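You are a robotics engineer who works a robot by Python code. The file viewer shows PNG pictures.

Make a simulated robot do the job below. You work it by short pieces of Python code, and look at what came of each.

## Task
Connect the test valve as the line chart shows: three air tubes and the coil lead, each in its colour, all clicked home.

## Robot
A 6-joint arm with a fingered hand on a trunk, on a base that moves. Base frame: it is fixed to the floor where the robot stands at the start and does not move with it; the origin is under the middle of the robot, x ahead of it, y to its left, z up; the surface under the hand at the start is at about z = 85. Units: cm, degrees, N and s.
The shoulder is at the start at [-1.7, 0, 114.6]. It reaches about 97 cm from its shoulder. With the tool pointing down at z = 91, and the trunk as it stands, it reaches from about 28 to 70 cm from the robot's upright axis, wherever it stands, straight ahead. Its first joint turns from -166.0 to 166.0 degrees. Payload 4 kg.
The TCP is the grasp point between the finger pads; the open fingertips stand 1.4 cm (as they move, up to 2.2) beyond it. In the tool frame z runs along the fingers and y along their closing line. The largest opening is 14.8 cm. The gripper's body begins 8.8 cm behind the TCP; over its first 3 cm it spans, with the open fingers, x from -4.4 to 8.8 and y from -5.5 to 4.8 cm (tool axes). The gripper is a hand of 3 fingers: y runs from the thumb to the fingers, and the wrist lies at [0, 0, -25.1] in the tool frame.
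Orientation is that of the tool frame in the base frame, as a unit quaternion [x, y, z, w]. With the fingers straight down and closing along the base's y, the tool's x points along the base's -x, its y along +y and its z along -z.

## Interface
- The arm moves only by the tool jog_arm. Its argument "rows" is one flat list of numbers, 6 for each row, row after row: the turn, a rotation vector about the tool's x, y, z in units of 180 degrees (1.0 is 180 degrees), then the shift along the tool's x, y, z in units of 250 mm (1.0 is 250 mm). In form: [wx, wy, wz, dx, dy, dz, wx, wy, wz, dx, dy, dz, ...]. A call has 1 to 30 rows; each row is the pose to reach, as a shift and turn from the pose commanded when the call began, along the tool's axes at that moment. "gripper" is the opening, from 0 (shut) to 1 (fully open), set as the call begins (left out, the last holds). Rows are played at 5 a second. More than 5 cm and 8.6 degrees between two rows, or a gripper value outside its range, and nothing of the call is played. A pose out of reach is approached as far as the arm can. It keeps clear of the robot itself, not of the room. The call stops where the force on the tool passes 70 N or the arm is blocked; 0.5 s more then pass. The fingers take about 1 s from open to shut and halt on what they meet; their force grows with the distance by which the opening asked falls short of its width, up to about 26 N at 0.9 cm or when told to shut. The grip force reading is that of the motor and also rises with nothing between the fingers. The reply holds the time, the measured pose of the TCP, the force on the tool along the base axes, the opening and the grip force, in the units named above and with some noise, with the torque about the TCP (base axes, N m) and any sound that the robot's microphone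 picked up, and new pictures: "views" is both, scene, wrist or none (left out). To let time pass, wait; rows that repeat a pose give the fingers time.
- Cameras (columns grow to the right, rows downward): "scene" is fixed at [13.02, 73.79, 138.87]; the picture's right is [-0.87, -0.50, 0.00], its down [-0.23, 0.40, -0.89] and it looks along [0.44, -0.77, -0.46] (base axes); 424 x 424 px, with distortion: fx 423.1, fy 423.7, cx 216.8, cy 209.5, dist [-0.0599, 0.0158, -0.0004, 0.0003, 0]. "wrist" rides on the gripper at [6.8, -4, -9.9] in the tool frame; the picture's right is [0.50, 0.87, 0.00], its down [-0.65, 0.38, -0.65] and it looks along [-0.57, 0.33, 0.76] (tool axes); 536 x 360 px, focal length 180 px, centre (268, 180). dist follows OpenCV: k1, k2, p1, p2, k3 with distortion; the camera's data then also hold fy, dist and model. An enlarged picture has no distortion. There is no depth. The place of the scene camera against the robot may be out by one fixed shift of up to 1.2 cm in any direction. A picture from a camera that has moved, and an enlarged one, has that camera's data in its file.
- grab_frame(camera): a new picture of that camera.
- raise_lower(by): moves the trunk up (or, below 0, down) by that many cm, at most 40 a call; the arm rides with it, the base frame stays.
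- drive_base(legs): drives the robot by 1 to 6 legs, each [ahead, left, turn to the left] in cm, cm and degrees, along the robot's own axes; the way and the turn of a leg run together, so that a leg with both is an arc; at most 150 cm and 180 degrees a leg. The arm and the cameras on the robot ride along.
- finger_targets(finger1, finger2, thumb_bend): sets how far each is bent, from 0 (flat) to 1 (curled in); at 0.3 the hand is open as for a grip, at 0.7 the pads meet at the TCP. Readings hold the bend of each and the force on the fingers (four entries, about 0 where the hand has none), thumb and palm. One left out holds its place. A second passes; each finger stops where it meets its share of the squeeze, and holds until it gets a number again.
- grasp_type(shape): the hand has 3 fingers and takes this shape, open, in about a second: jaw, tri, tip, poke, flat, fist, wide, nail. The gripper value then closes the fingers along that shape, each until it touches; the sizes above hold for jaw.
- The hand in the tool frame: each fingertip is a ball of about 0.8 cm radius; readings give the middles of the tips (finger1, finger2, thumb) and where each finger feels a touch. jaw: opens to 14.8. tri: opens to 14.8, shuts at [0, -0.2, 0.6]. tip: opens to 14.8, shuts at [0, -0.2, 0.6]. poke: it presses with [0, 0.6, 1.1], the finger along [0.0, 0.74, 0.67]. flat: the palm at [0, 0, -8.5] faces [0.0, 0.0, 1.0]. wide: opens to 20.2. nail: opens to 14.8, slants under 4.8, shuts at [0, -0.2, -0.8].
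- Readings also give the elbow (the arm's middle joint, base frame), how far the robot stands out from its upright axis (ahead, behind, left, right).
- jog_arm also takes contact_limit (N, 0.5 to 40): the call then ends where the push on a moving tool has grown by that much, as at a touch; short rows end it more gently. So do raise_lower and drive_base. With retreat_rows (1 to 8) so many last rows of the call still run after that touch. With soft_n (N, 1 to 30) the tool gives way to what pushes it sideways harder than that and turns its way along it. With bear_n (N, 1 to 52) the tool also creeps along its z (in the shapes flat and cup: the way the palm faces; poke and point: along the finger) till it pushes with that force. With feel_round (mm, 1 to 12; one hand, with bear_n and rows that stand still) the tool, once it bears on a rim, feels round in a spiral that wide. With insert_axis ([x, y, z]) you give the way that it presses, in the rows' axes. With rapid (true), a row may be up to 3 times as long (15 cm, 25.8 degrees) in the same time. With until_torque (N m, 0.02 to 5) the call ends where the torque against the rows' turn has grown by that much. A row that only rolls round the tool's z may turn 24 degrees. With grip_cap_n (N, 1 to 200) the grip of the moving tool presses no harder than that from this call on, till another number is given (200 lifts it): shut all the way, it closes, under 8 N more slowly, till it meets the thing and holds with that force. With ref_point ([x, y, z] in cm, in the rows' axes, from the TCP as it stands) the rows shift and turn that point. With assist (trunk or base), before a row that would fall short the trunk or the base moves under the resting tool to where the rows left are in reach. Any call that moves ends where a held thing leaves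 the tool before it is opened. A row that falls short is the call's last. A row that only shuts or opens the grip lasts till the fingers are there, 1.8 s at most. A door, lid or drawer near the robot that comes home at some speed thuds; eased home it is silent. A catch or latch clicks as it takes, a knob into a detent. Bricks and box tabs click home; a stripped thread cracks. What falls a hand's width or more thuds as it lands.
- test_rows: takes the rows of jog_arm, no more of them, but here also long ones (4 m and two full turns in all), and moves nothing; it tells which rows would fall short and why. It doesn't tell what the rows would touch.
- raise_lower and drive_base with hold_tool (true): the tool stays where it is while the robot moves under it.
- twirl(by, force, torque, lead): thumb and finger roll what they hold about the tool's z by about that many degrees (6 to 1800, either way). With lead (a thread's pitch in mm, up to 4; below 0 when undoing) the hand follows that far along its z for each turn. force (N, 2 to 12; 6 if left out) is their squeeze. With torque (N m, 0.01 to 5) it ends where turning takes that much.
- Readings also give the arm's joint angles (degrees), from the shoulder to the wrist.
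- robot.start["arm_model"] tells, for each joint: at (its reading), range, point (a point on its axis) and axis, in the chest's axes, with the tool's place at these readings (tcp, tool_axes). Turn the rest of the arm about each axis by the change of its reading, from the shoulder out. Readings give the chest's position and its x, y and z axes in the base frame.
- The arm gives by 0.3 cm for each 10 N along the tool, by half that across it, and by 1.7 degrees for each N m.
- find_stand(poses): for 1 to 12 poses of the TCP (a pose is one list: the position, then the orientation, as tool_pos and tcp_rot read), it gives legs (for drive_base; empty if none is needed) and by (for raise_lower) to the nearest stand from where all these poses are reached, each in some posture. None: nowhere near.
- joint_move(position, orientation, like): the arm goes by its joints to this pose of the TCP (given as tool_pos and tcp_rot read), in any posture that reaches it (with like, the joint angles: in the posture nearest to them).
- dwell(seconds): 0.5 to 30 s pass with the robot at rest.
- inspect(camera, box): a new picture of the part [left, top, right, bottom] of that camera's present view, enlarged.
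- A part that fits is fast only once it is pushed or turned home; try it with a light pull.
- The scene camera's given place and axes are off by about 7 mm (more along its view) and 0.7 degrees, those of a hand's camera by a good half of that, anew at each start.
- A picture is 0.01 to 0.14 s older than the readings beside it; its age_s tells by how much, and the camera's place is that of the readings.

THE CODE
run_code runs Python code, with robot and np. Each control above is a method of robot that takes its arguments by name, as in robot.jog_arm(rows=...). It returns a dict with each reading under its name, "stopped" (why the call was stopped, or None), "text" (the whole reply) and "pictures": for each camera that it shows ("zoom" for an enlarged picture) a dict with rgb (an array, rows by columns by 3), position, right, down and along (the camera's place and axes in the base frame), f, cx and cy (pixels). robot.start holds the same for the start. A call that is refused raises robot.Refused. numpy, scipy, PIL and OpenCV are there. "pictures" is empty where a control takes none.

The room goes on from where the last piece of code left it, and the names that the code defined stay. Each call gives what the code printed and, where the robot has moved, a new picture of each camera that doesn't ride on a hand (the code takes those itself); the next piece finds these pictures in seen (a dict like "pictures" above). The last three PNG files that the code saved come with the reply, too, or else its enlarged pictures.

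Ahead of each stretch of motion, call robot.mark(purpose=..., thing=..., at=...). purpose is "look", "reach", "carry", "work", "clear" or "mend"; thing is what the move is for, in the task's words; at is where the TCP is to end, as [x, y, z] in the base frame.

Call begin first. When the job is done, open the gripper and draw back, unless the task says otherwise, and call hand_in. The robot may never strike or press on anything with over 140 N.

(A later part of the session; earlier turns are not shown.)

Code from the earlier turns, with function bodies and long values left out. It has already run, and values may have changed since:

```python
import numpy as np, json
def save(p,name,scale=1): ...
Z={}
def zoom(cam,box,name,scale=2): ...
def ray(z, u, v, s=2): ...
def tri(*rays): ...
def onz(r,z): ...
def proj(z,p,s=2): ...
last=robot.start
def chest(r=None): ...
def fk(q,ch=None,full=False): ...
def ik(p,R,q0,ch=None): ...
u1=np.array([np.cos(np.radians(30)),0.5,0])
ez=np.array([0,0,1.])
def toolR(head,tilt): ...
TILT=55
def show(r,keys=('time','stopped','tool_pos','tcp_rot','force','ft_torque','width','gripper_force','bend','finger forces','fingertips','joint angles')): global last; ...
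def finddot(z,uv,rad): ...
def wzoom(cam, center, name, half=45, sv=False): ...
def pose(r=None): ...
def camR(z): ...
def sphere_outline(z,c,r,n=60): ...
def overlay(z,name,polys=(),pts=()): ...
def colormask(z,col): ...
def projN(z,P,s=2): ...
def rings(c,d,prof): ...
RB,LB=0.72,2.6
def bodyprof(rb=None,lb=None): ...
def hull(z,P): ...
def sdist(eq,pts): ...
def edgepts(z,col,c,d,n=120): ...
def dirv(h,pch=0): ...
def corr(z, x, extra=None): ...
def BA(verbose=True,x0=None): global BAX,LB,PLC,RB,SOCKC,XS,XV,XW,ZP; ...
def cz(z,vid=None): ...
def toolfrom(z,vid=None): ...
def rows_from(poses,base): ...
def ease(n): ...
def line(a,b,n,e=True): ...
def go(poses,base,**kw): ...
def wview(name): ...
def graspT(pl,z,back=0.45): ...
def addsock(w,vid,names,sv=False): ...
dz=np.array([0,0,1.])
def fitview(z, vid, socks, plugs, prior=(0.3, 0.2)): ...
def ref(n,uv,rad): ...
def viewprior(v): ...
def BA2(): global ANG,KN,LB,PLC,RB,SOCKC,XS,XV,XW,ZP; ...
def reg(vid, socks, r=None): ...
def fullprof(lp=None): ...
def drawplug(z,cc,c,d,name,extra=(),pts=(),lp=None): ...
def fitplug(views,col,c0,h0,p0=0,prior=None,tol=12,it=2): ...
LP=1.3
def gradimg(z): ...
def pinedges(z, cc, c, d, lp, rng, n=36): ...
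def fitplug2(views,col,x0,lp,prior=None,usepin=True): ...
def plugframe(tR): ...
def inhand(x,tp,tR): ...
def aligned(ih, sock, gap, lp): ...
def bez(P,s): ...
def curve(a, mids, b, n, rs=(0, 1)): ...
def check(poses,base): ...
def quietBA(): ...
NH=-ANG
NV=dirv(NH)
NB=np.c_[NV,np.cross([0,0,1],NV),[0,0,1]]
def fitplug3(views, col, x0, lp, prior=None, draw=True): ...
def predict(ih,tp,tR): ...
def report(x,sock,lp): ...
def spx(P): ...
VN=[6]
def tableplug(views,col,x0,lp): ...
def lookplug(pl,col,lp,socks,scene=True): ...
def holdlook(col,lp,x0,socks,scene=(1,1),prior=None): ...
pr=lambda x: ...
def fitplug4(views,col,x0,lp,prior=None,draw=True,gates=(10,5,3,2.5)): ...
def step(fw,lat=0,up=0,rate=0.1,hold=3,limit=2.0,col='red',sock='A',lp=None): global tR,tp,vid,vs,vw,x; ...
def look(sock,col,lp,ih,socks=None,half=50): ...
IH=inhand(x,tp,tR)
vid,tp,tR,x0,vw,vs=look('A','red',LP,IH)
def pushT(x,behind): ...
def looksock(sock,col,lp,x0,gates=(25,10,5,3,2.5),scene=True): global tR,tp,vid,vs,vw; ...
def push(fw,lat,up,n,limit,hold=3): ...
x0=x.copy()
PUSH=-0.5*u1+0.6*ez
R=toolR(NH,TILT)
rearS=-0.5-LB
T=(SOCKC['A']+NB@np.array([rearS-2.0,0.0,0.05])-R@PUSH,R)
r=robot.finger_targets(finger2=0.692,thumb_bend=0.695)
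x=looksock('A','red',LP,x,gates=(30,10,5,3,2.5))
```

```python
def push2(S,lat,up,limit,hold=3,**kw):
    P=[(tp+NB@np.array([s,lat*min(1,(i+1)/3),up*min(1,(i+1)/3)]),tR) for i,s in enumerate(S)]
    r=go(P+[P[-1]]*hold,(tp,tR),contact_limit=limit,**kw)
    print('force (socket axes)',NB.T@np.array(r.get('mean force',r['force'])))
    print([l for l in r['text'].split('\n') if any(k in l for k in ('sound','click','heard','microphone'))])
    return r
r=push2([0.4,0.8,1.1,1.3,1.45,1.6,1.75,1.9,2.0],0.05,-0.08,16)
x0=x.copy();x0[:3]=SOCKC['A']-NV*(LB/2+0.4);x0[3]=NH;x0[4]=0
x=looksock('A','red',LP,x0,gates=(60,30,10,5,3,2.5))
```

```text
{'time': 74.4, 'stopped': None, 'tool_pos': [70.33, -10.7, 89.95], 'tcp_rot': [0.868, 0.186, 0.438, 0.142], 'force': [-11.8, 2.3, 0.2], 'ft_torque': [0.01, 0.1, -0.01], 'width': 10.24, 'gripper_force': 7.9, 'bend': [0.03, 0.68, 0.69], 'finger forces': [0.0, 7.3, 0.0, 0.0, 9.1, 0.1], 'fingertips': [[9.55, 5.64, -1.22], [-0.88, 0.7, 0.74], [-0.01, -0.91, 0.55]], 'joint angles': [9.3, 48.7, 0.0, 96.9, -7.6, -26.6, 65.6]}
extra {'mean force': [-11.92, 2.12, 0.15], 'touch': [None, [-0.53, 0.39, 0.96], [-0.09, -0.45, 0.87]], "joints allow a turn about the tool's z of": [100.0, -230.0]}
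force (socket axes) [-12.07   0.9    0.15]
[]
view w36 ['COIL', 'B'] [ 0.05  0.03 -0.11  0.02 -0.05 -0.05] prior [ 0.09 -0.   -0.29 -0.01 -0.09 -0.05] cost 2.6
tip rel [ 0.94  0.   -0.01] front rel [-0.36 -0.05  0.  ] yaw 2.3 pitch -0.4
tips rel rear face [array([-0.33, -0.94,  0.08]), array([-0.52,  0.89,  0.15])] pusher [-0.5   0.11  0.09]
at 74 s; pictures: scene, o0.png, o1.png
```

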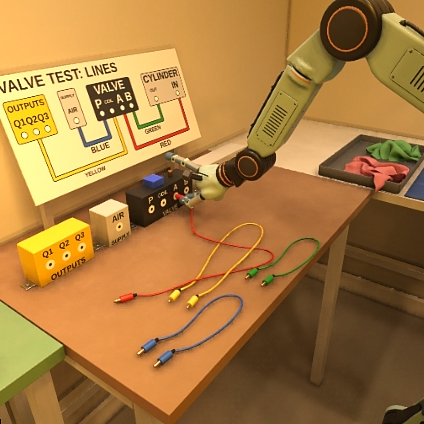

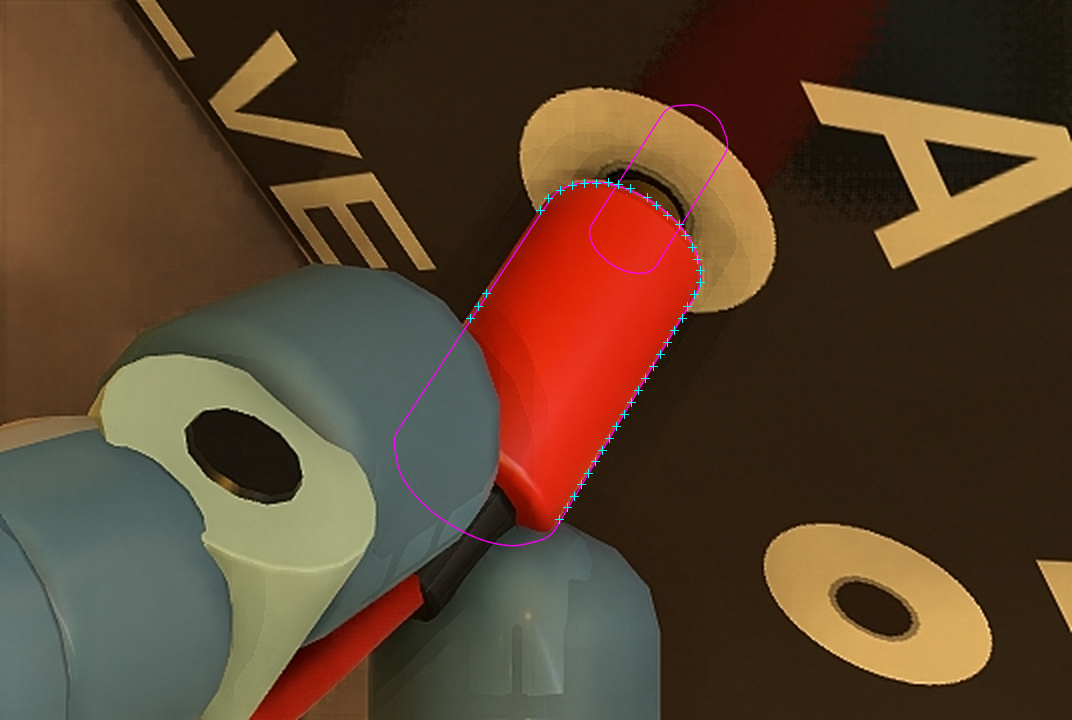

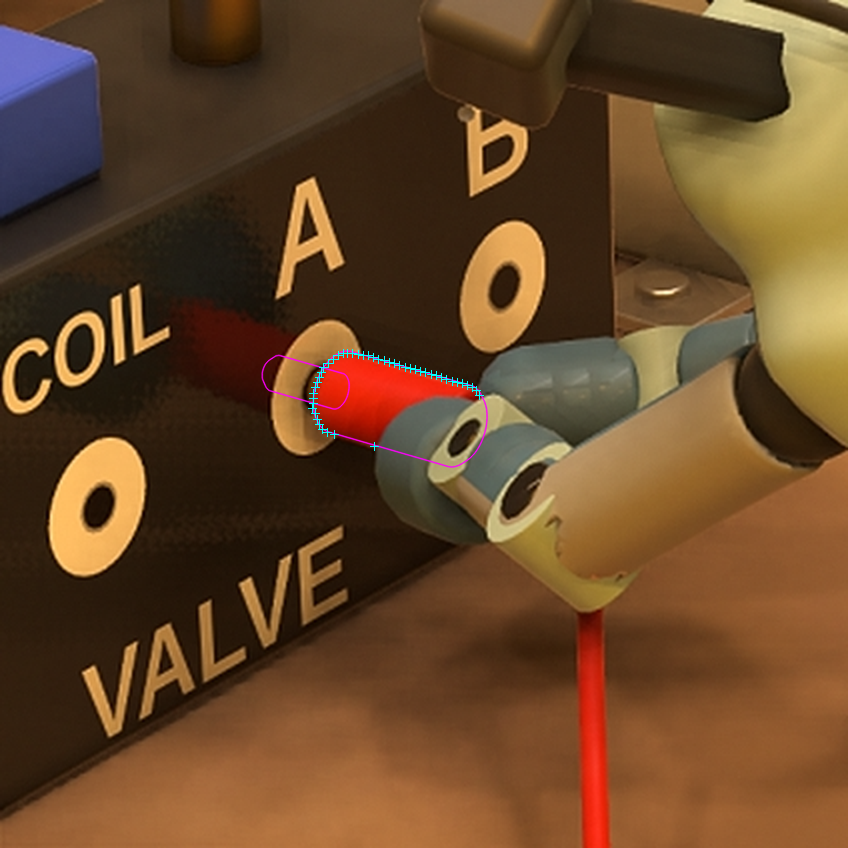

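```python
r=push2([0.12,0.24,0.36,0.48,0.6],0.07,0.0,14);print(r['text'][-500:])
x0=x.copy();x0[:3]=SOCKC['A']-NV*(LB/2+0.1);x0[3]=NH;x0[4]=0
x=looksock('A','red',LP,x0,gates=(60,30,10,5,3,2.5))
```

```text
{'time': 76.2, 'stopped': None, 'tool_pos': [70.74, -10.74, 90.16], 'tcp_rot': [0.868, 0.187, 0.438, 0.14], 'force': [-16.4, 3.4, 1.0], 'ft_torque': [0.06, 0.14, 0.07], 'width': 10.4, 'gripper_force': 10.4, 'bend': [0.03, 0.68, 0.7], 'finger forces': [0.0, 6.7, 0.0, 0.0, 13.2, 0.0], 'fingertips': [[9.55, 5.64, -1.22], [-0.98, 0.45, 0.72], [0.0, -1.13, 0.7]], 'joint angles': [9.3, 49.1, 0.0, 95.7, -8.0, -25.8, 66.0]}
extra {'mean force': [-15.16, 2.35, 1.05], 'touch': [None, [-0.56, 0.13, 1.01], [0.02, -0.73, 0.95]], "joints allow a turn about the tool's z of": [100.0, -240.0], 'heard': 'snap'}
force (socket axes) [-15.32   0.79   1.05]
['heard: snap']
.22], [-0.98, 0.45, 0.72], [0.0, -1.13, 0.7]]
touch: [-, [-0.56, 0.13, 1.01], [0.02, -0.73, 0.95]]
joint angles: [9.3, 49.1, 0.0, 95.7, -8.0, -25.8, 66.0]
elbow: [31.06, -5.0, 132.64]
joints allow a turn about the tool's z of: [100.0, -240.0]
trunk travel left (down, up): [-29.4, 2.3]
robot x, y, heading: [0.21, 0.36, -0.1]
stands out: [77.0, 26.2, 34.5, 26.0]
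chest position: [-4.88, 0.11, 115.06]
chest axes: [[0.9943, 0.0, -0.1064], [-0.0001, 1.0, -0.0003], [0.1064, 0.0003, 0.9943]]
heard: snap
view w37 ['COIL', 'B'] [ 0.04  0.03 -0.11  0.06 -0.03  0.01] prior [ 0.05 -0.02 -0.19  0.07 -0.05  0.07] cost 1.3
tip rel [ 1.35 -0.02 -0.04] front rel [ 0.05 -0.   -0.02] yaw -0.6 pitch -0.8
tips rel rear face [array([-0.43, -0.89,  0.03]), array([-0.42,  0.97,  0.09])] pusher [-0.46 -0.01  0.2 ]
at 76 s; pictures: scene, o0.png, o1.png
```

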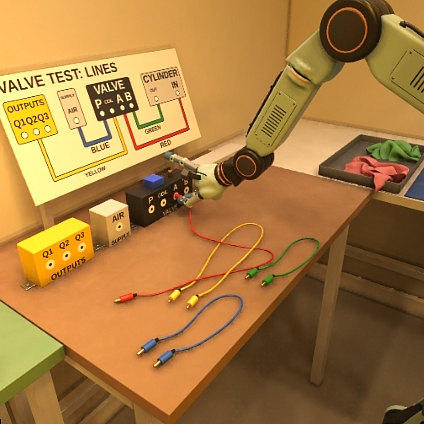

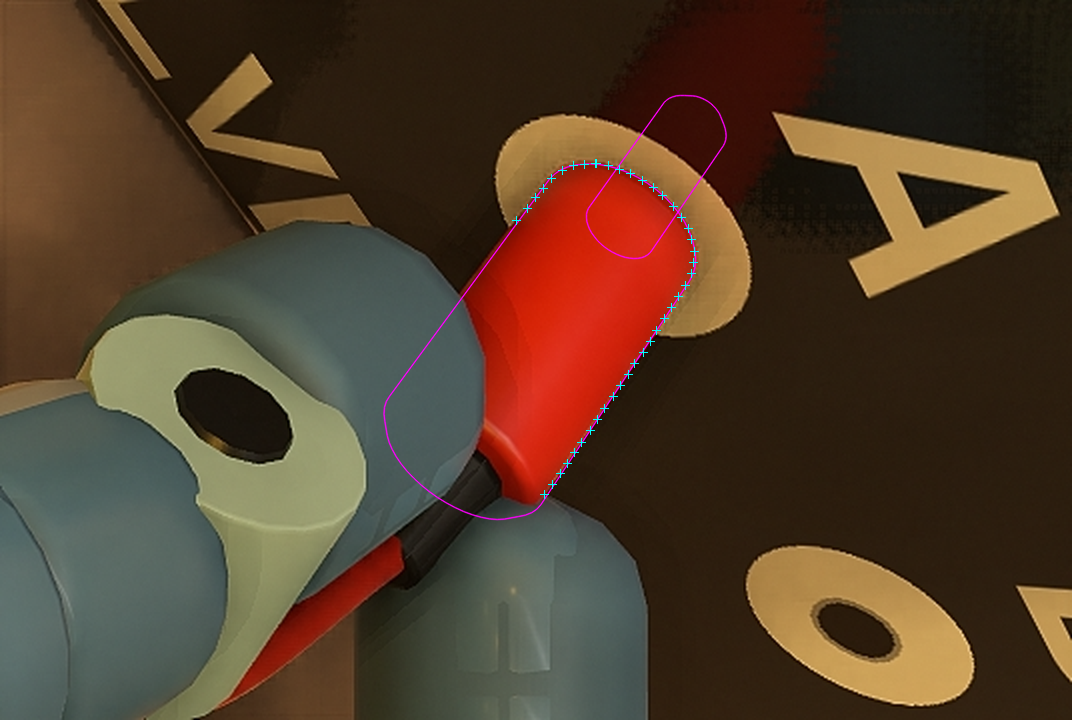

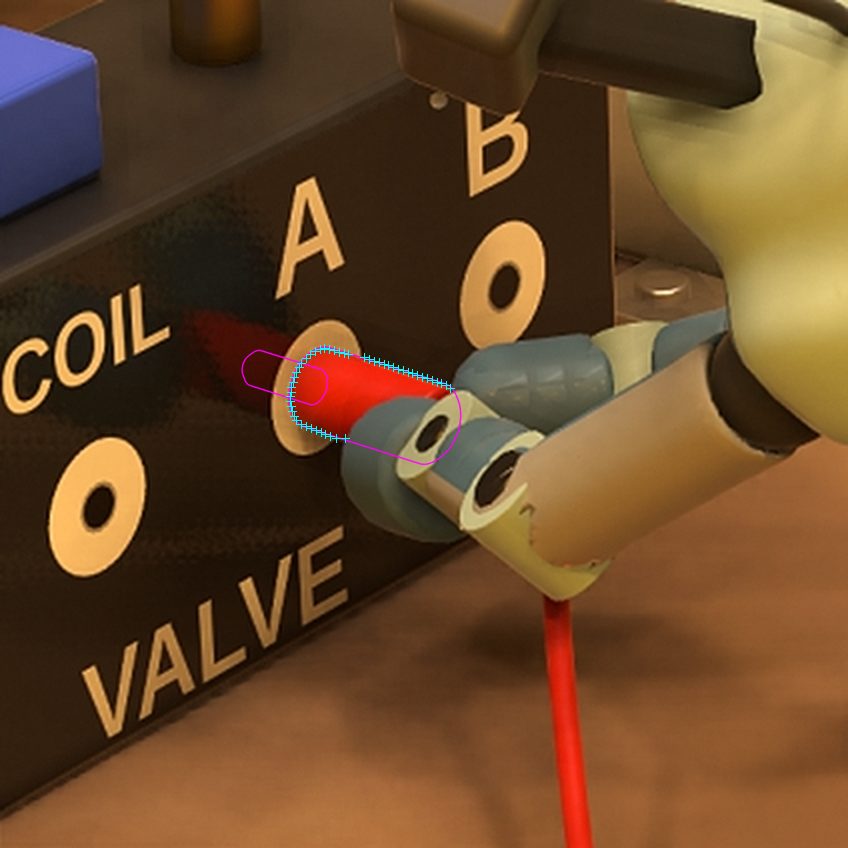

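```python
def unload(sock,col,lp,at):
    robot.mark(purpose='clear',thing=at,at=[float(v) for v in tp-NV*1.2])
    r=go([(tp-NV*s,tR) for s in (0.3,0.8,1.3,1.7)],(tp,tR))
    r=robot.finger_targets(finger2=0.65,thumb_bend=0.65);show(r)
    x0=np.r_[SOCKC[sock]-NV*LB/2,NH,0]
    return looksock(sock,col,lp,x0,gates=(30,10,5,3,2.5))
x=unload('A','red',LP,'red air tube, plug in valve A')
def sceneplug(pl,col,lp,half=22,name='o2.png'):
    c=np.r_[pl[:2],ZP];zs=wzoom('scene',spx(c),'t',half=half);cc=cz(zs)
    x,sd=fitplug3([(zs,cc,1,0)],col,np.r_[c,pl[2],0],lp,prior=lambda x:np.array([(x[2]-ZP)/0.01,x[4]/0.1]),draw=False)
    drawplug(zs,cc,x[:3],dirv(x[3],x[4]),name,lp=lp);print(col,x,sd);return np.array([x[0],x[1],x[3]])
pl=sceneplug(PLC['r2'],'red',LP)
```

```text
{'time': 77.5, 'stopped': None, 'tool_pos': [69.85, -10.53, 90.02], 'tcp_rot': [0.866, 0.185, 0.442, 0.143], 'force': [3.9, -0.2, 0.3], 'ft_torque': [0.02, -0.06, -0.01], 'width': 10.32, 'gripper_force': 0.0, 'bend': [0.03, 0.69, 0.66], 'finger forces': [0.0, 0.2, 0.0, 0.0, 0.0, 0.0], 'fingertips': [[9.55, 5.64, -1.22], [-0.95, 0.36, 0.52], [-0.02, -1.14, 0.4]], 'joint angles': [9.3, 48.2, 0.0, 98.6, -7.1, -28.4, 65.2]}
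extra {"joints allow a turn about the tool's z of": [100.0, -230.0]}
{'time': 78.4, 'stopped': None, 'tool_pos': [69.75, -10.63, 90.13], 'tcp_rot': [0.867, 0.185, 0.441, 0.143], 'force': [-0.6, 0.9, 0.8], 'ft_torque': [-0.02, 0.01, -0.01], 'width': 10.72, 'gripper_force': 0.0, 'bend': [0.03, 0.65, 0.65], 'finger forces': [0.0, 0.1, 0.1, 0.0, 0.1, 0.1], 'fingertips': [[9.55, 5.64, -1.22], [-1.59, 0.8, 0.56], [-0.01, -1.64, 0.57]], 'joint angles': [9.3, 48.1, 0.0, 98.8, -7.2, -28.3, 65.2]}
extra {'mean force': [0.82, 0.14, 0.19]}
view w38 ['COIL', 'B'] [-0.02  0.11  0.08  0.05  0.01 -0.08] prior [ 0.07  0.06  0.05  0.06  0.01 -0.12] cost 1.8
tip rel [1.3  0.04 0.02] front rel [-0.    0.02  0.02] yaw 1.1 pitch -0.0
tips rel rear face [array([-1.79, -1.46, -0.25]), array([-1.7 ,  1.44, -0.14])] pusher [-1.49  0.03  0.12]
red [60.63 25.51 85.72 58.35  0.01] [0.01 0.01 0.01 0.38 0.1 ]
at 78 s; pictures: scene, o0.png, o1.png, o2.png
```

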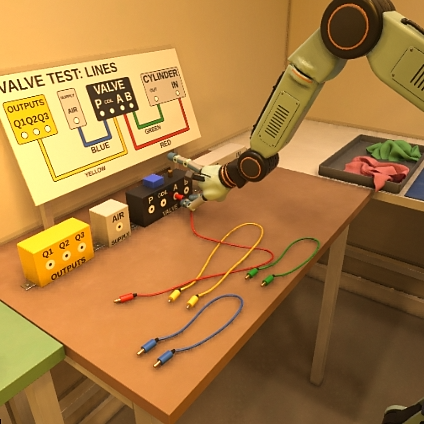

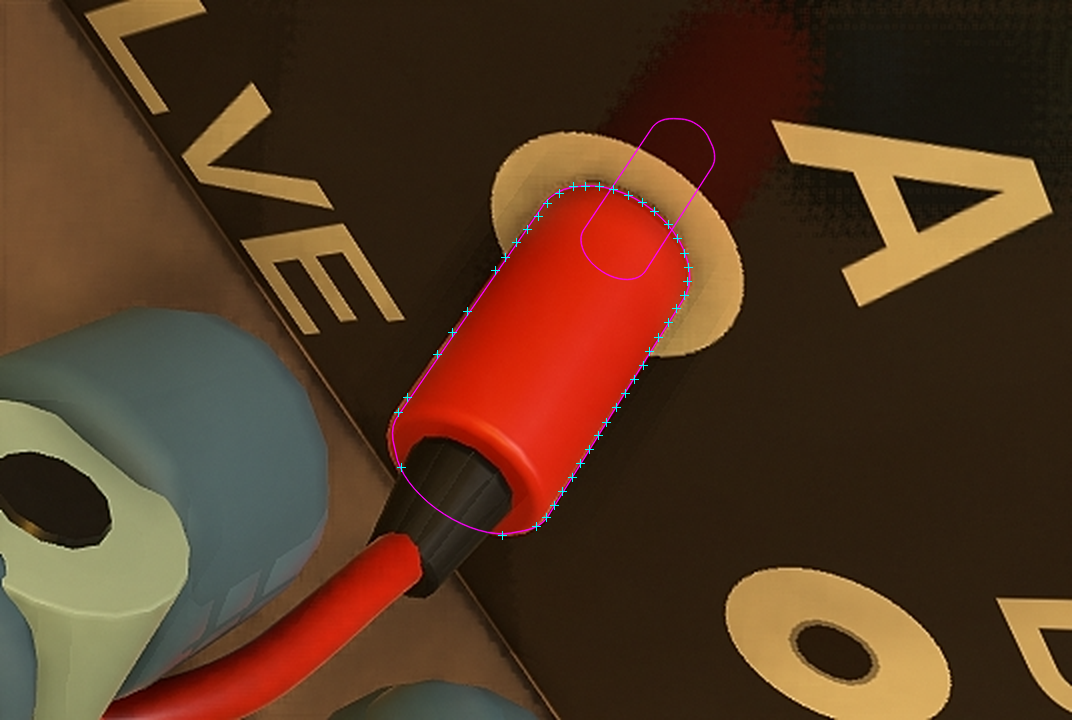

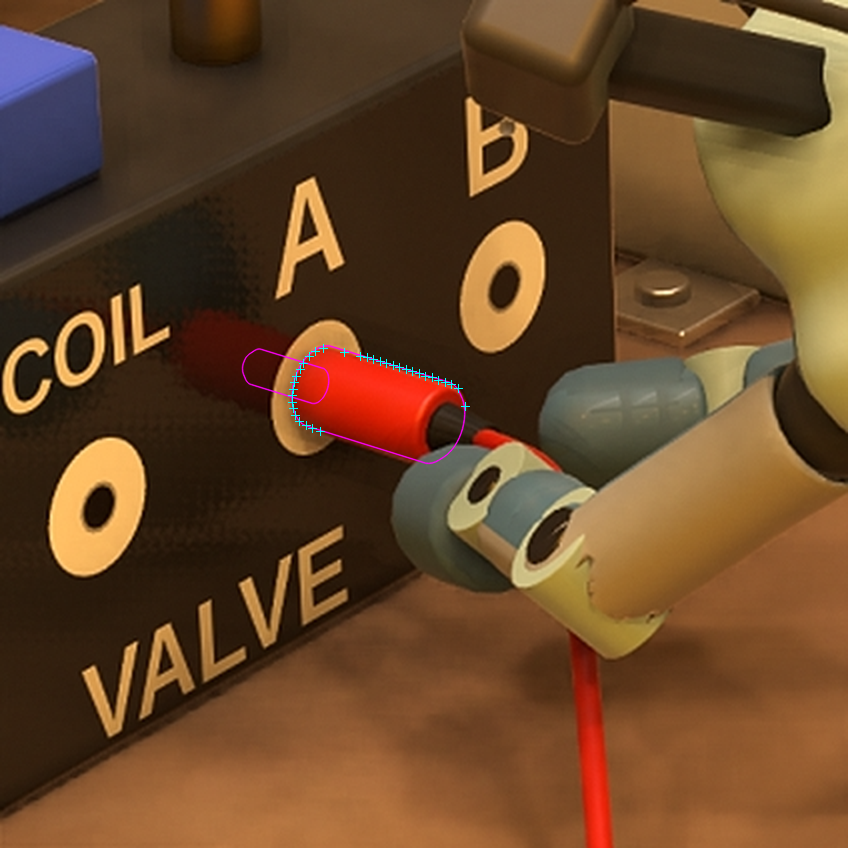

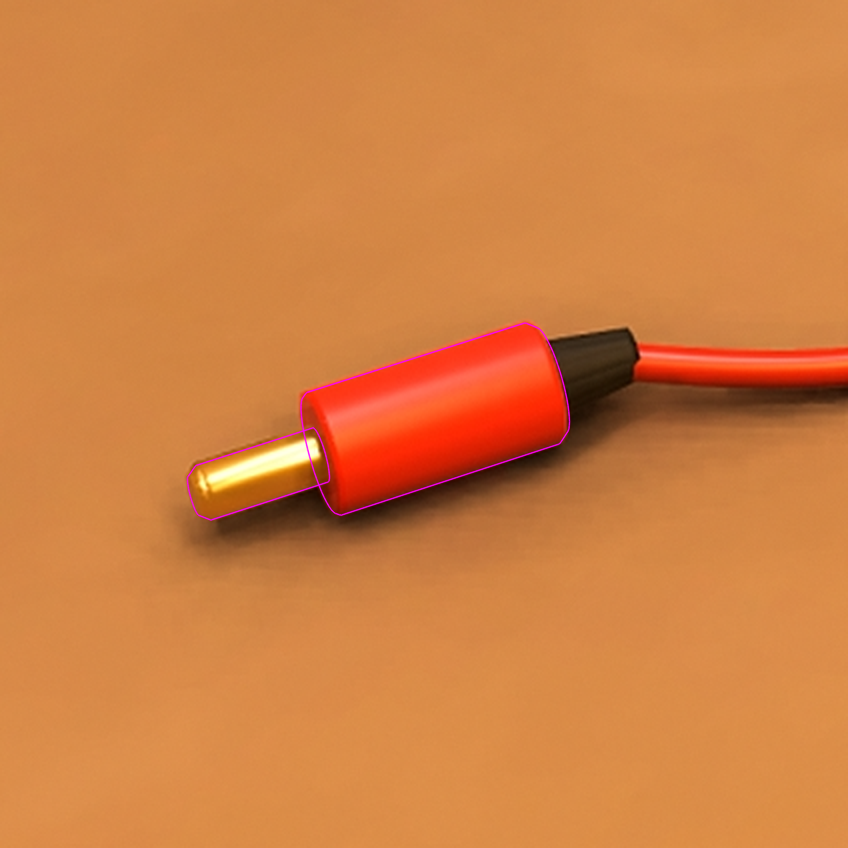

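```python
PINCH=-0.78*u1+0.6*ez
def cur(): return toolfrom(Z[vid],vid)
def tohover(pl,col,lp,thing,mids,n,socks,scene=True,rs=(0.05,0.92)):
    global vid,tp,tR
    T=graspT(pl,ZP+0.3+2.0,back=0.35);a=cur()
    poses=curve(a,[a[0]+np.array(mids[0]),T[0]+np.array(mids[1])],T,n,rs=rs);check(poses,a)
    robot.mark(purpose='reach',thing=thing,at=[float(v) for v in T[0]-dz*2.0])
    r=go(poses,a)
    vid,tp,tR,p2=lookplug(pl,col,lp,socks,scene=scene)
    return p2
pl=tohover(pl,'red',LP,'red air tube, second plug',[[-5,1,8],[-1,-5,9]],20,['Q1','Q2','Q3','AIR'],scene=False)
```

```text
joints min [ -8.  36.   0.  98. -74. -41.  65.   0.] max [  9.  50.   0. 113.  -7. -29.  93.   0.] step [2. 2. 0. 3. 6. 1. 3. 0.]
every row is in reach
fingertips at the last pose, as now bent (base frame): [[63.4, 29.7, 98.8], [61.7, 24.4, 87.8], [59.2, 25.9, 87.9]]
{'time': 82.8, 'stopped': None, 'tool_pos': [60.52, 25.32, 88.79], 'tcp_rot': [0.639, 0.617, 0.446, -0.111], 'force': [0.6, -0.4, -0.2], 'ft_torque': [-0.02, -0.01, 0.0], 'width': 10.72, 'gripper_force': 0.0, 'bend': [0.03, 0.65, 0.65], 'finger forces': [0.1, 0.0, 0.0, 0.1, 0.1, 0.1], 'fingertips': [[9.55, 5.64, -1.22], [-1.49, 0.88, 0.59], [-0.01, -1.64, 0.57]], 'joint angles': [-8.5, 49.7, 0.0, 97.6, -71.0, -40.3, 90.8]}
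extra {"joints allow a turn about the tool's z of": [80.0, -260.0]}
view w39 ['Q1', 'Q2', 'Q3', 'AIR'] [ 0.06  0.01 -0.14 -0.05  0.03 -0.01] prior [ 0.11  0.16 -0.23 -0.05  0.07  0.05] cost 2.8
plug [60.66 25.51 85.72 58.61  0.  ] [0.01 0.01 0.01 0.33 0.1 ]
pinch rel [-0.36 -0.02  2.17] hand axes [[1.0, 0.012, 0.005], [-0.012, 1.0, 0.001], [-0.005, -0.001, 1.0]]
at 83 s; pictures: scene, s.png, o0.png
```

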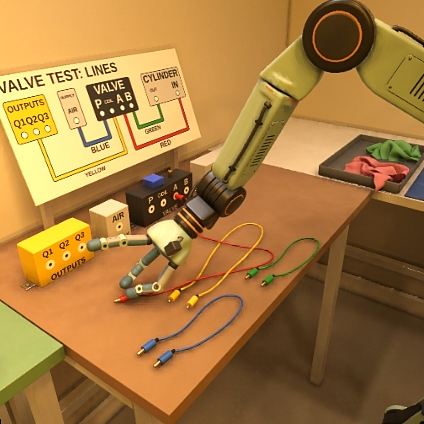

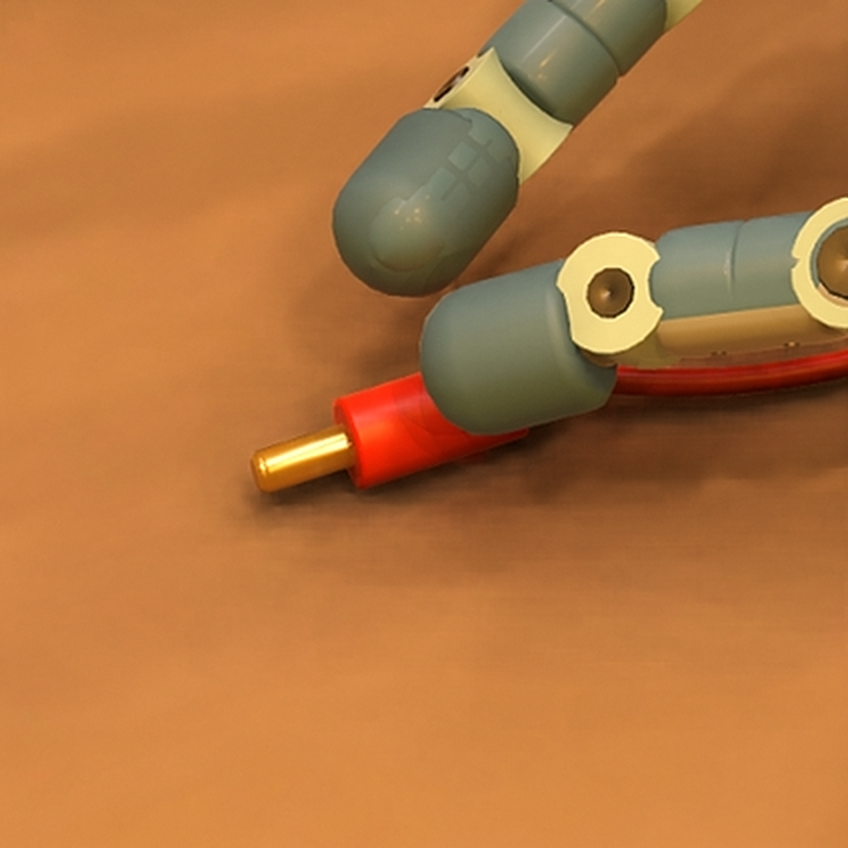

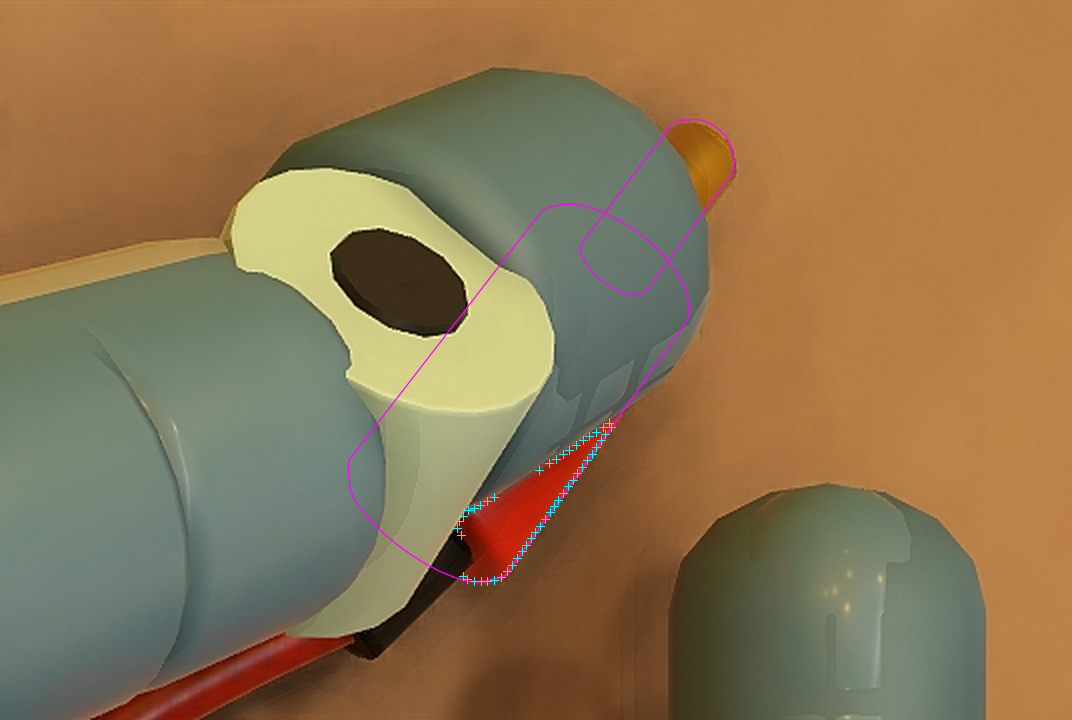

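```python
def holdlook(col,lp,x0,socks,scene=(1,1),prior=None,gates=None):
    global vid,tp,tR
    VN[0]+=1;vid='w%d'%VN[0];w=wview(vid);obs=reg(vid,socks)
    tp,tR=toolfrom(w,vid)
    if len(x0)==2: x0=predict(x0,tp,tR)
    z=wzoom('wrist',proj(cz(w,vid),x0[:3]+dirv(x0[3],x0[4])*0.5,1),vid+'p',half=50);zs=wzoom('scene',spx(x0[:3]),vid+'s',half=26)
    views=[(z,cz(z,vid),1,1)]
    if scene: views.append((zs,cz(zs))+tuple(scene))
    else: save(zs,'s.png',2)
    try: x,sd=fitplug4(views,col,x0,lp,prior=prior,gates=gates or (80,40,20,10,5,3,2.5))
    except Exception as e:
        save(z,'w.png',2);save(zs,'s.png',2);raise
    B=plugframe(tR);d=B.T@dirv(x[3],x[4])
    print('plug',x,'sd',sd);print('in hand: centre',B.T@(x[:3]-tp),'yaw',round(np.degrees(np.arctan2(d[1],d[0])),1),'pitch',round(np.degrees(np.arcsin(d[2])),1),'tips rel',[B.T@(tp+tR@np.array(t)-x[:3]) for t in last['fingertips'][1:]])
    return x
def pick(pl,col,lp,socks,scene=(1,1)):
    T=graspT(pl,ZP+0.3,back=0.35);h0=tp[2]-T[0][2]
    hs=[h for h in (1.5,1.05,0.65,0.38) if h<h0-0.2]+[0.2,0.08,0.0,-0.07,-0.14,-0.21,-0.28,-0.35,-0.42,-0.49]
    r=go([(T[0]+dz*h,T[1]) for h in hs],(tp,tR),contact_limit=2.5)
    r=robot.finger_targets(finger2=0.685,thumb_bend=0.68);show(r)
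    x0=np.r_[pl[:2]+0.3*dirv(pl[2]+90)[:2],ZP+0.1,pl[2]+8,0]
    return holdlook(col,lp,x0,socks,scene=scene,prior=lambda x:np.array([(x[2]-ZP-0.1)/0.15,x[4]/4]))
x=pick(pl,'red',LP,['Q1','Q2','Q3','AIR'])
```

```text
{'time': 85.8, 'stopped': "stopped in row 12: the force on the tool changed by as much as was asked; the commanded pose now lies on the row's line, as far along as the tool got", 'tool_pos': [60.44, 25.24, 86.97], 'tcp_rot': [0.633, 0.62, 0.449, -0.116], 'force': [0.6, -0.3, 2.3], 'ft_torque': [0.04, 0.0, 0.01], 'width': 10.75, 'gripper_force': 1.6, 'bend': [0.03, 0.65, 0.64], 'finger forces': [0.0, 0.0, 0.0, 0.0, 2.7, 0.0], 'fingertips': [[9.55, 5.64, -1.22], [-1.49, 0.88, 0.59], [0.0, -1.79, 0.58]], 'joint angles': [-8.2, 52.5, 0.0, 96.2, -70.3, -41.8, 88.8]}
extra {'touch': [None, None, [-0.48, -1.87, 1.52]], "joints allow a turn about the tool's z of": [80.0, -260.0], 'stopped in row 12': "the force on the tool changed by as much as was asked; the commanded pose now lies on the row's line, as far along as the tool got"}
{'time': 87.1, 'stopped': None, 'tool_pos': [60.44, 25.26, 86.94], 'tcp_rot': [0.633, 0.62, 0.449, -0.116], 'force': [-0.3, -0.1, 0.9], 'ft_torque': [0.02, -0.01, 0.0], 'width': 10.78, 'gripper_force': 4.4, 'bend': [0.03, 0.7, 0.63], 'finger forces': [0.1, 4.1, 0.0, 0.0, 5.7, 0.0], 'fingertips': [[9.55, 5.64, -1.22], [-0.73, 0.32, 0.45], [0.03, -1.89, 0.36]], 'joint angles': [-8.2, 52.5, 0.0, 96.2, -70.3, -41.8, 88.7]}
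extra {'mean force': [0.05, -0.01, 1.16], 'touch': [None, [-0.74, -0.23, 0.57], [-0.28, -1.52, 0.68]]}
view w40 ['Q1', 'Q2', 'Q3', 'AIR'] [ 0.   -0.07 -0.1   0.06 -0.02 -0.09] prior [ 0.02 -0.   -0.17  0.04 -0.04 -0.11] cost 1.7
plug [60.19 25.78 85.8  71.18  0.84] sd [0.01 0.   0.01 0.23 0.26]
in hand: centre [ 0.38  0.5  -1.21] yaw 12.3 pitch 0.6 tips rel [array([-0.28, -1.15,  0.57]), array([-0.61,  1.15,  0.26])]
at 87 s; pictures: scene, o0.png, o1.png
```

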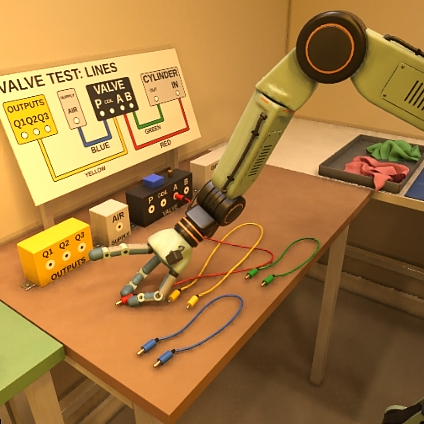

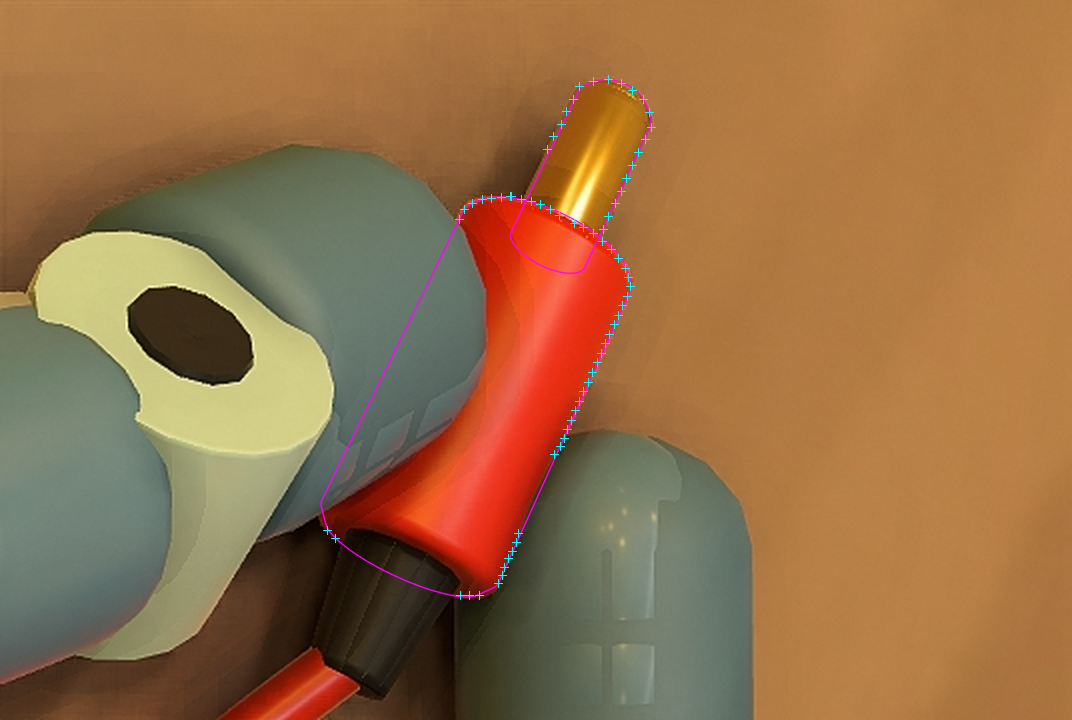

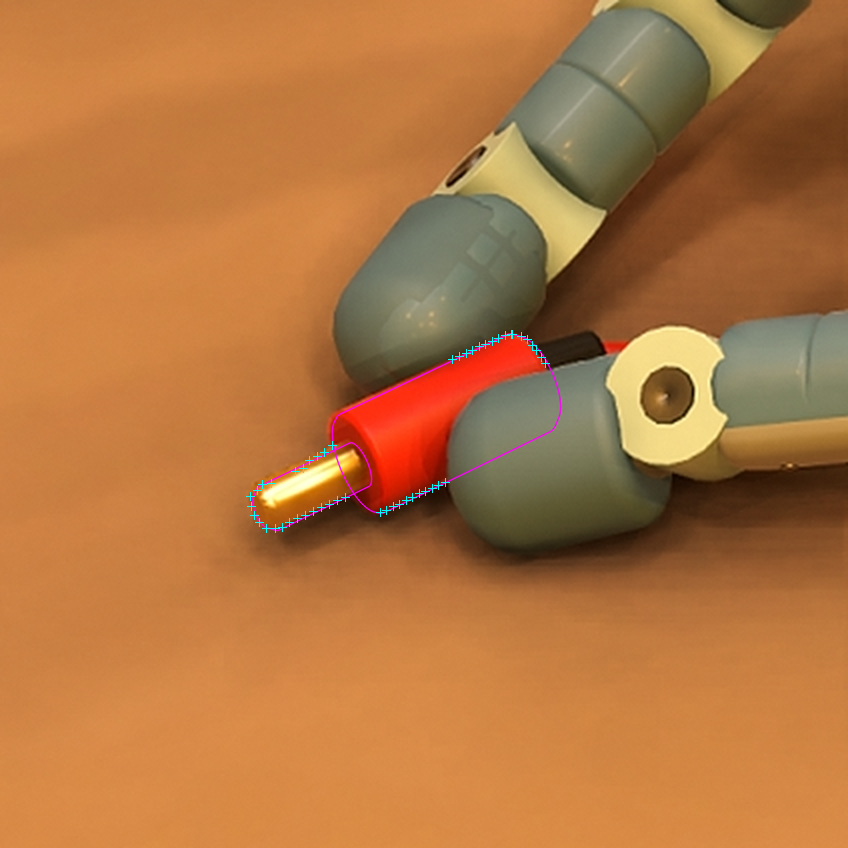

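```python
def carry(x,sock,col,lp,thing,mids,n,gap=0.8,rs=(0.08,0.9)):
    global IH,vid,tp,tR,vw,vs
    IH=inhand(x,tp,tR);T=aligned(IH,sock,gap,lp);a=(tp,tR)
    poses=curve(a,[a[0]+np.array(m) for m in mids[:-1]]+[T[0]+NB@np.array(mids[-1])],T,n,rs=rs);check(poses,a)
    print('path',np.array([p[0] for p in poses[1::3]]).round(0).tolist())
    robot.mark(purpose='carry',thing=thing,at=[float(v) for v in T[0]])
    r=go(poses,a)
    return align(sock,col,lp)
def align(sock,col,lp,gates=(40,20,10,5,3,2.5),socks=None):
    global IH,vid,tp,tR,vw,vs
    vid,tp,tR,x0,vw,vs=look(sock,col,lp,IH,socks=socks)
    save(vw[0],'w.png',2)
    x,sd=fitplug4([vw],col,x0,lp,draw=False,gates=gates);print('wrist only:',end=' ');report(x,sock,lp)
    x,sd=fitplug4([vw,vs],col,x,lp,gates=(16,8,5,3,2.5));print('both:',end=' ');report(x,sock,lp);print(sd)
    B=plugframe(tR);print('in hand',B.T@(x[:3]-tp),'was',B.T@tR@IH[0])
    for z,cc,_,_ in (vw,vs):
        sc=cc['f']/((SOCKC[sock]-cc['position'])@cc['along']);pr=proj(cc,SOCKC[sock],1);d=finddot(z,pr,0.6*sc)
        print(z['cam'],'socket dot off by cm',None if d is None else ((d[0]-pr)/sc).round(3))
    return x
x=carry(x,'IN','red',LP,'red air tube, second plug, to cylinder IN',[[0,0,14],[0,-40,12],[-12,2,3]],30)
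```

```text
joints min [ -8.  33.   0.  76. -76. -42.  86.   0.] max [ 36.  58.   0. 116. -37. -20. 103.   0.] step [3. 2. 0. 4. 4. 2. 3. 0.]
every row is in reach
fingertips at the last pose, as now bent (base frame): [[72.1, -43.5, 100.2], [66.9, -42.5, 89.7], [67.3, -40.2, 89.4]]
path [[60.0, 25.0, 89.0], [60.0, 23.0, 92.0], [60.0, 18.0, 95.0], [60.0, 8.0, 97.0], [60.0, -4.0, 97.0], [59.0, -16.0, 96.0], [60.0, -27.0, 95.0], [61.0, -36.0, 93.0], [64.0, -40.0, 92.0], [66.0, -42.0, 91.0]]
{'time': 93.5, 'stopped': None, 'tool_pos': [66.95, -41.85, 90.27], 'tcp_rot': [0.886, 0.094, 0.415, 0.186], 'force': [0.0, 0.0, -0.5], 'ft_torque': [-0.01, 0.03, -0.05], 'width': 10.77, 'gripper_force': 4.3, 'bend': [0.03, 0.71, 0.66], 'finger forces': [0.1, 4.0, 0.0, 0.0, 4.2, 0.0], 'fingertips': [[9.55, 5.64, -1.22], [-0.6, 0.34, 0.48], [-0.01, -1.79, 0.79]], 'joint angles': [35.3, 57.9, 0.0, 75.3, -54.4, -19.8, 105.2]}
extra {'touch': [None, [-0.67, -0.22, 0.85], [-0.37, -1.3, 0.95]], "joints allow a turn about the tool's z of": [70.0, -270.0]}
view w41 ['IN'] [ 0.08 -0.07 -0.07 -0.04  0.01 -0.03] prior [ 0.04 -0.08 -0.21 -0.07  0.06 -0.09] cost 2.0
predicted: tip rel [-0.62  0.04 -0.08] front rel [-1.92  0.03 -0.07] yaw 0.2 pitch -0.3
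wrist only: tip rel [-0.41 -0.39 -0.32] front rel [-1.71 -0.34 -0.33] yaw -2.0 pitch 0.3
both: tip rel [-0.42 -0.4  -0.28] front rel [-1.72 -0.33 -0.3 ] yaw -2.8 pitch 1.0
[0.01 0.02 0.02 0.29 0.33]
in hand [ 0.64  0.25 -1.47] was [ 0.38  0.5  -1.21]
wrist socket dot off by cm [-0.01 -0.  ]
scene socket dot off by cm [0.03 0.03]
at 94 s; pictures: scene, w.png, o0.png, o1.png
```

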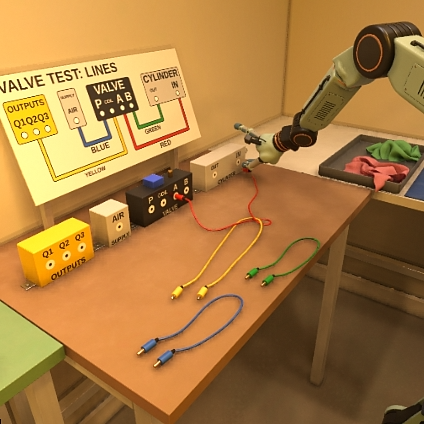

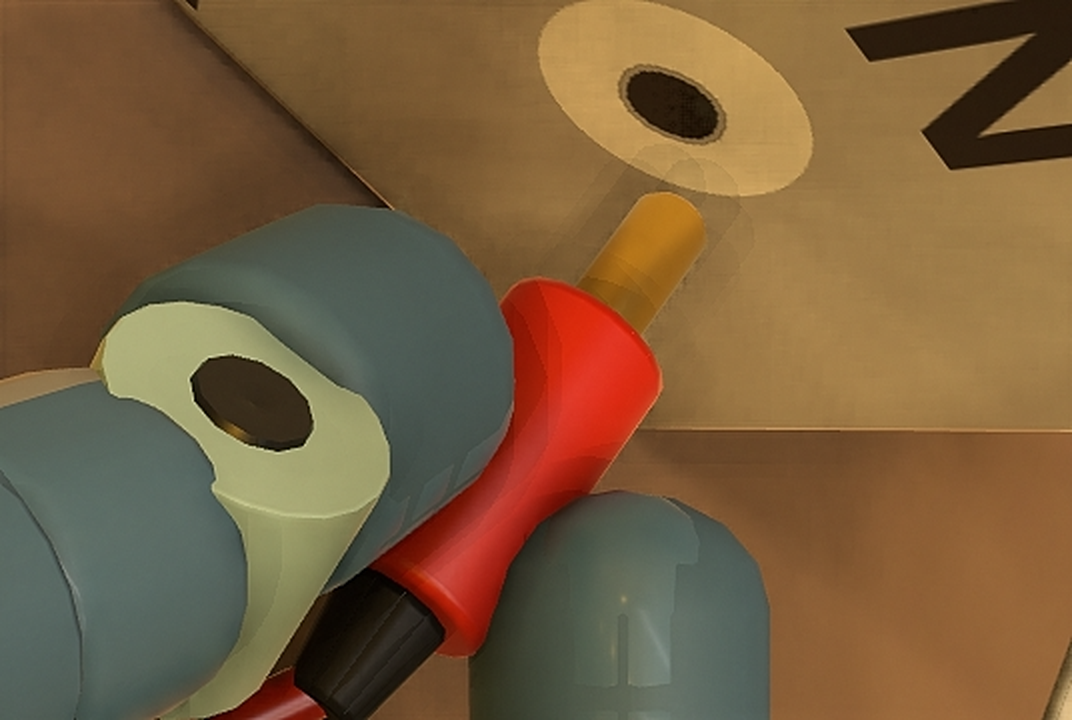

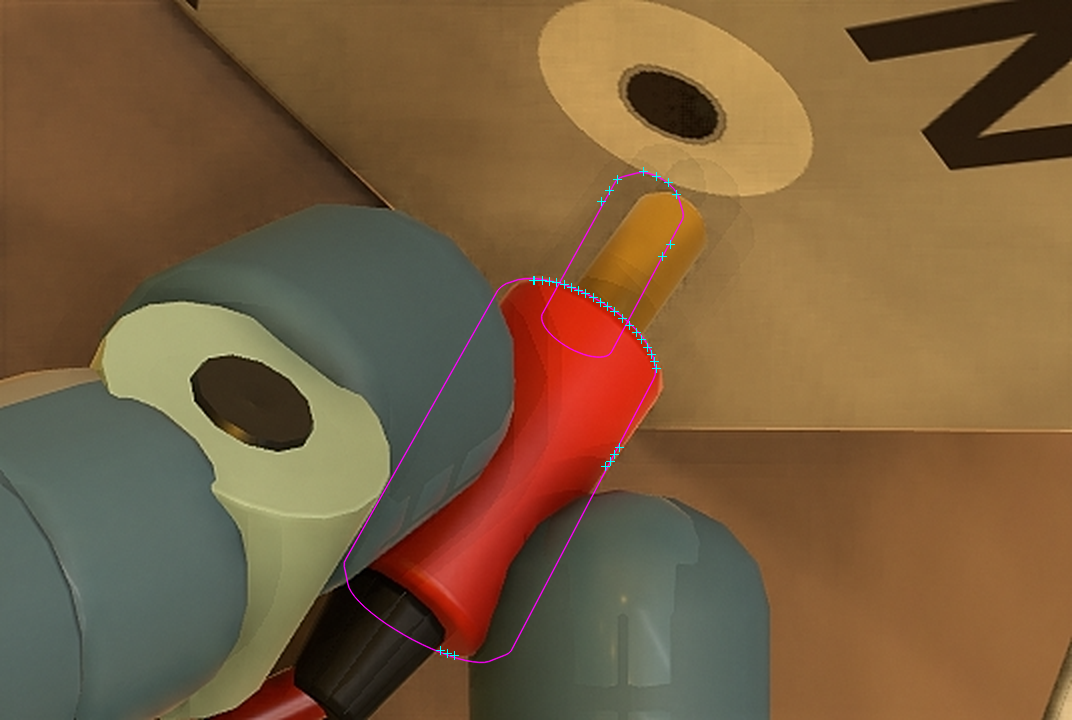

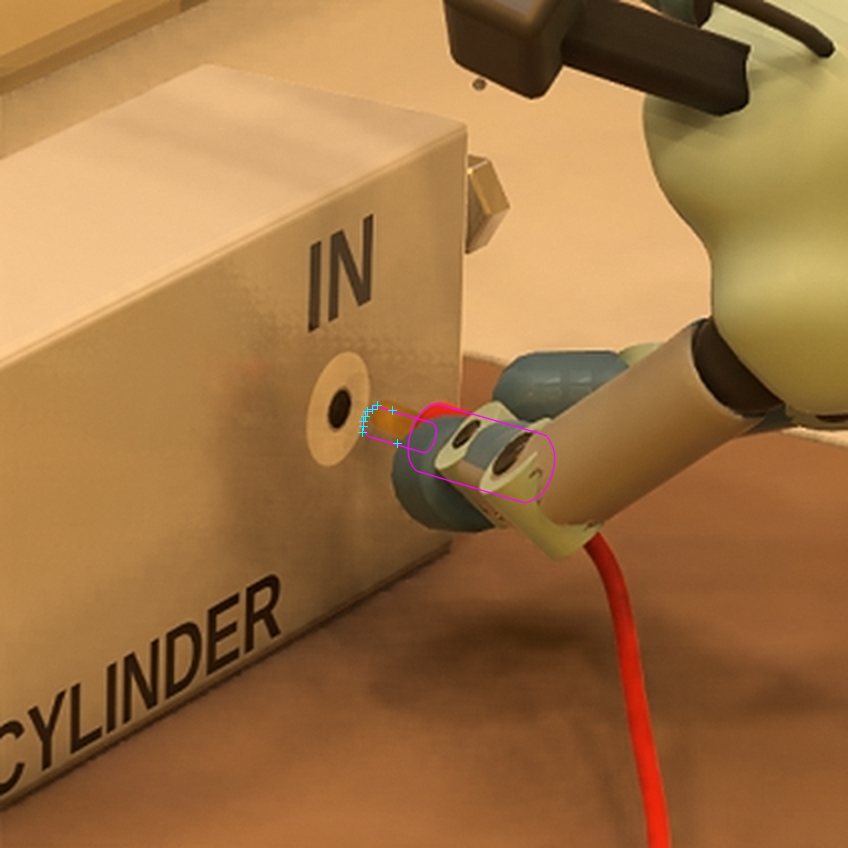

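```python
A_,e=tri(ray(vw[1],677,220),ray(vs[1],376,414));print(A_,e,NB.T@(A_-SOCKC['IN']))
best=None
for dy in (-12,-6,0):
  for dp in (-4,2,8):
    x0=np.r_[A_-dirv(NH+dy,dp)*2.45,NH+dy,dp]
    xx,sd=fitplug4([vw,vs],'red',x0,LP,draw=False,gates=(30,15,8,4,2.5))
    q=edgepts(vw[0],'red',xx[:3],dirv(xx[3],xx[4]),200);_,eq=hull(vw[1],rings(xx[:3],dirv(xx[3],xx[4]),bodyprof()));sc=(np.abs(sdist(eq,q)+0.5)<2).mean()
    print(dy,dp,xx,round(sc,2))
    if best is None or sc>best[0]: best=(sc,xx)
x,sd=fitplug4([vw,vs],'red',best[1],LP,gates=(8,4,2.5));report(x,'IN',LP)
B=plugframe(tR);print('in hand',B.T@(x[:3]-tp),[B.T@(tp+tR@np.array(t)-x[:3]) for t in last['fingertips'][1:]])
```

```text
[ 70.09 -42.49  88.99] [0.03, 0.03] [-0.42 -0.7  -0.27]
-12 -4 [ 67.66 -41.76  88.91 -15.06   3.85] 0.88
-12 2 [ 67.66 -41.76  88.91 -15.06   3.78] 0.88
-12 8 [ 67.66 -41.76  88.91 -15.     3.87] 0.88
-6 -4 [ 67.66 -41.76  88.91 -15.01   3.86] 0.88
-6 2 [ 67.66 -41.76  88.91 -15.02   3.87] 0.88
-6 8 [ 67.66 -41.76  88.91 -15.     3.88] 0.88
0 -4 [ 67.66 -41.76  88.91 -15.02   3.84] 0.88
0 2 [ 67.66 -41.76  88.91 -15.04   3.84] 0.88
0 8 [ 67.66 -41.76  88.91 -15.     3.86] 0.88
tip rel [-0.46 -0.62 -0.18] front rel [-1.74 -0.41 -0.27] yaw -9.2 pitch 3.9
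in hand [ 0.63  0.3  -1.49] [array([-0.44, -0.9 ,  0.93]), array([-0.5 ,  1.24,  0.3 ])]
at 94 s; pictures: o0.png, o1.png
```

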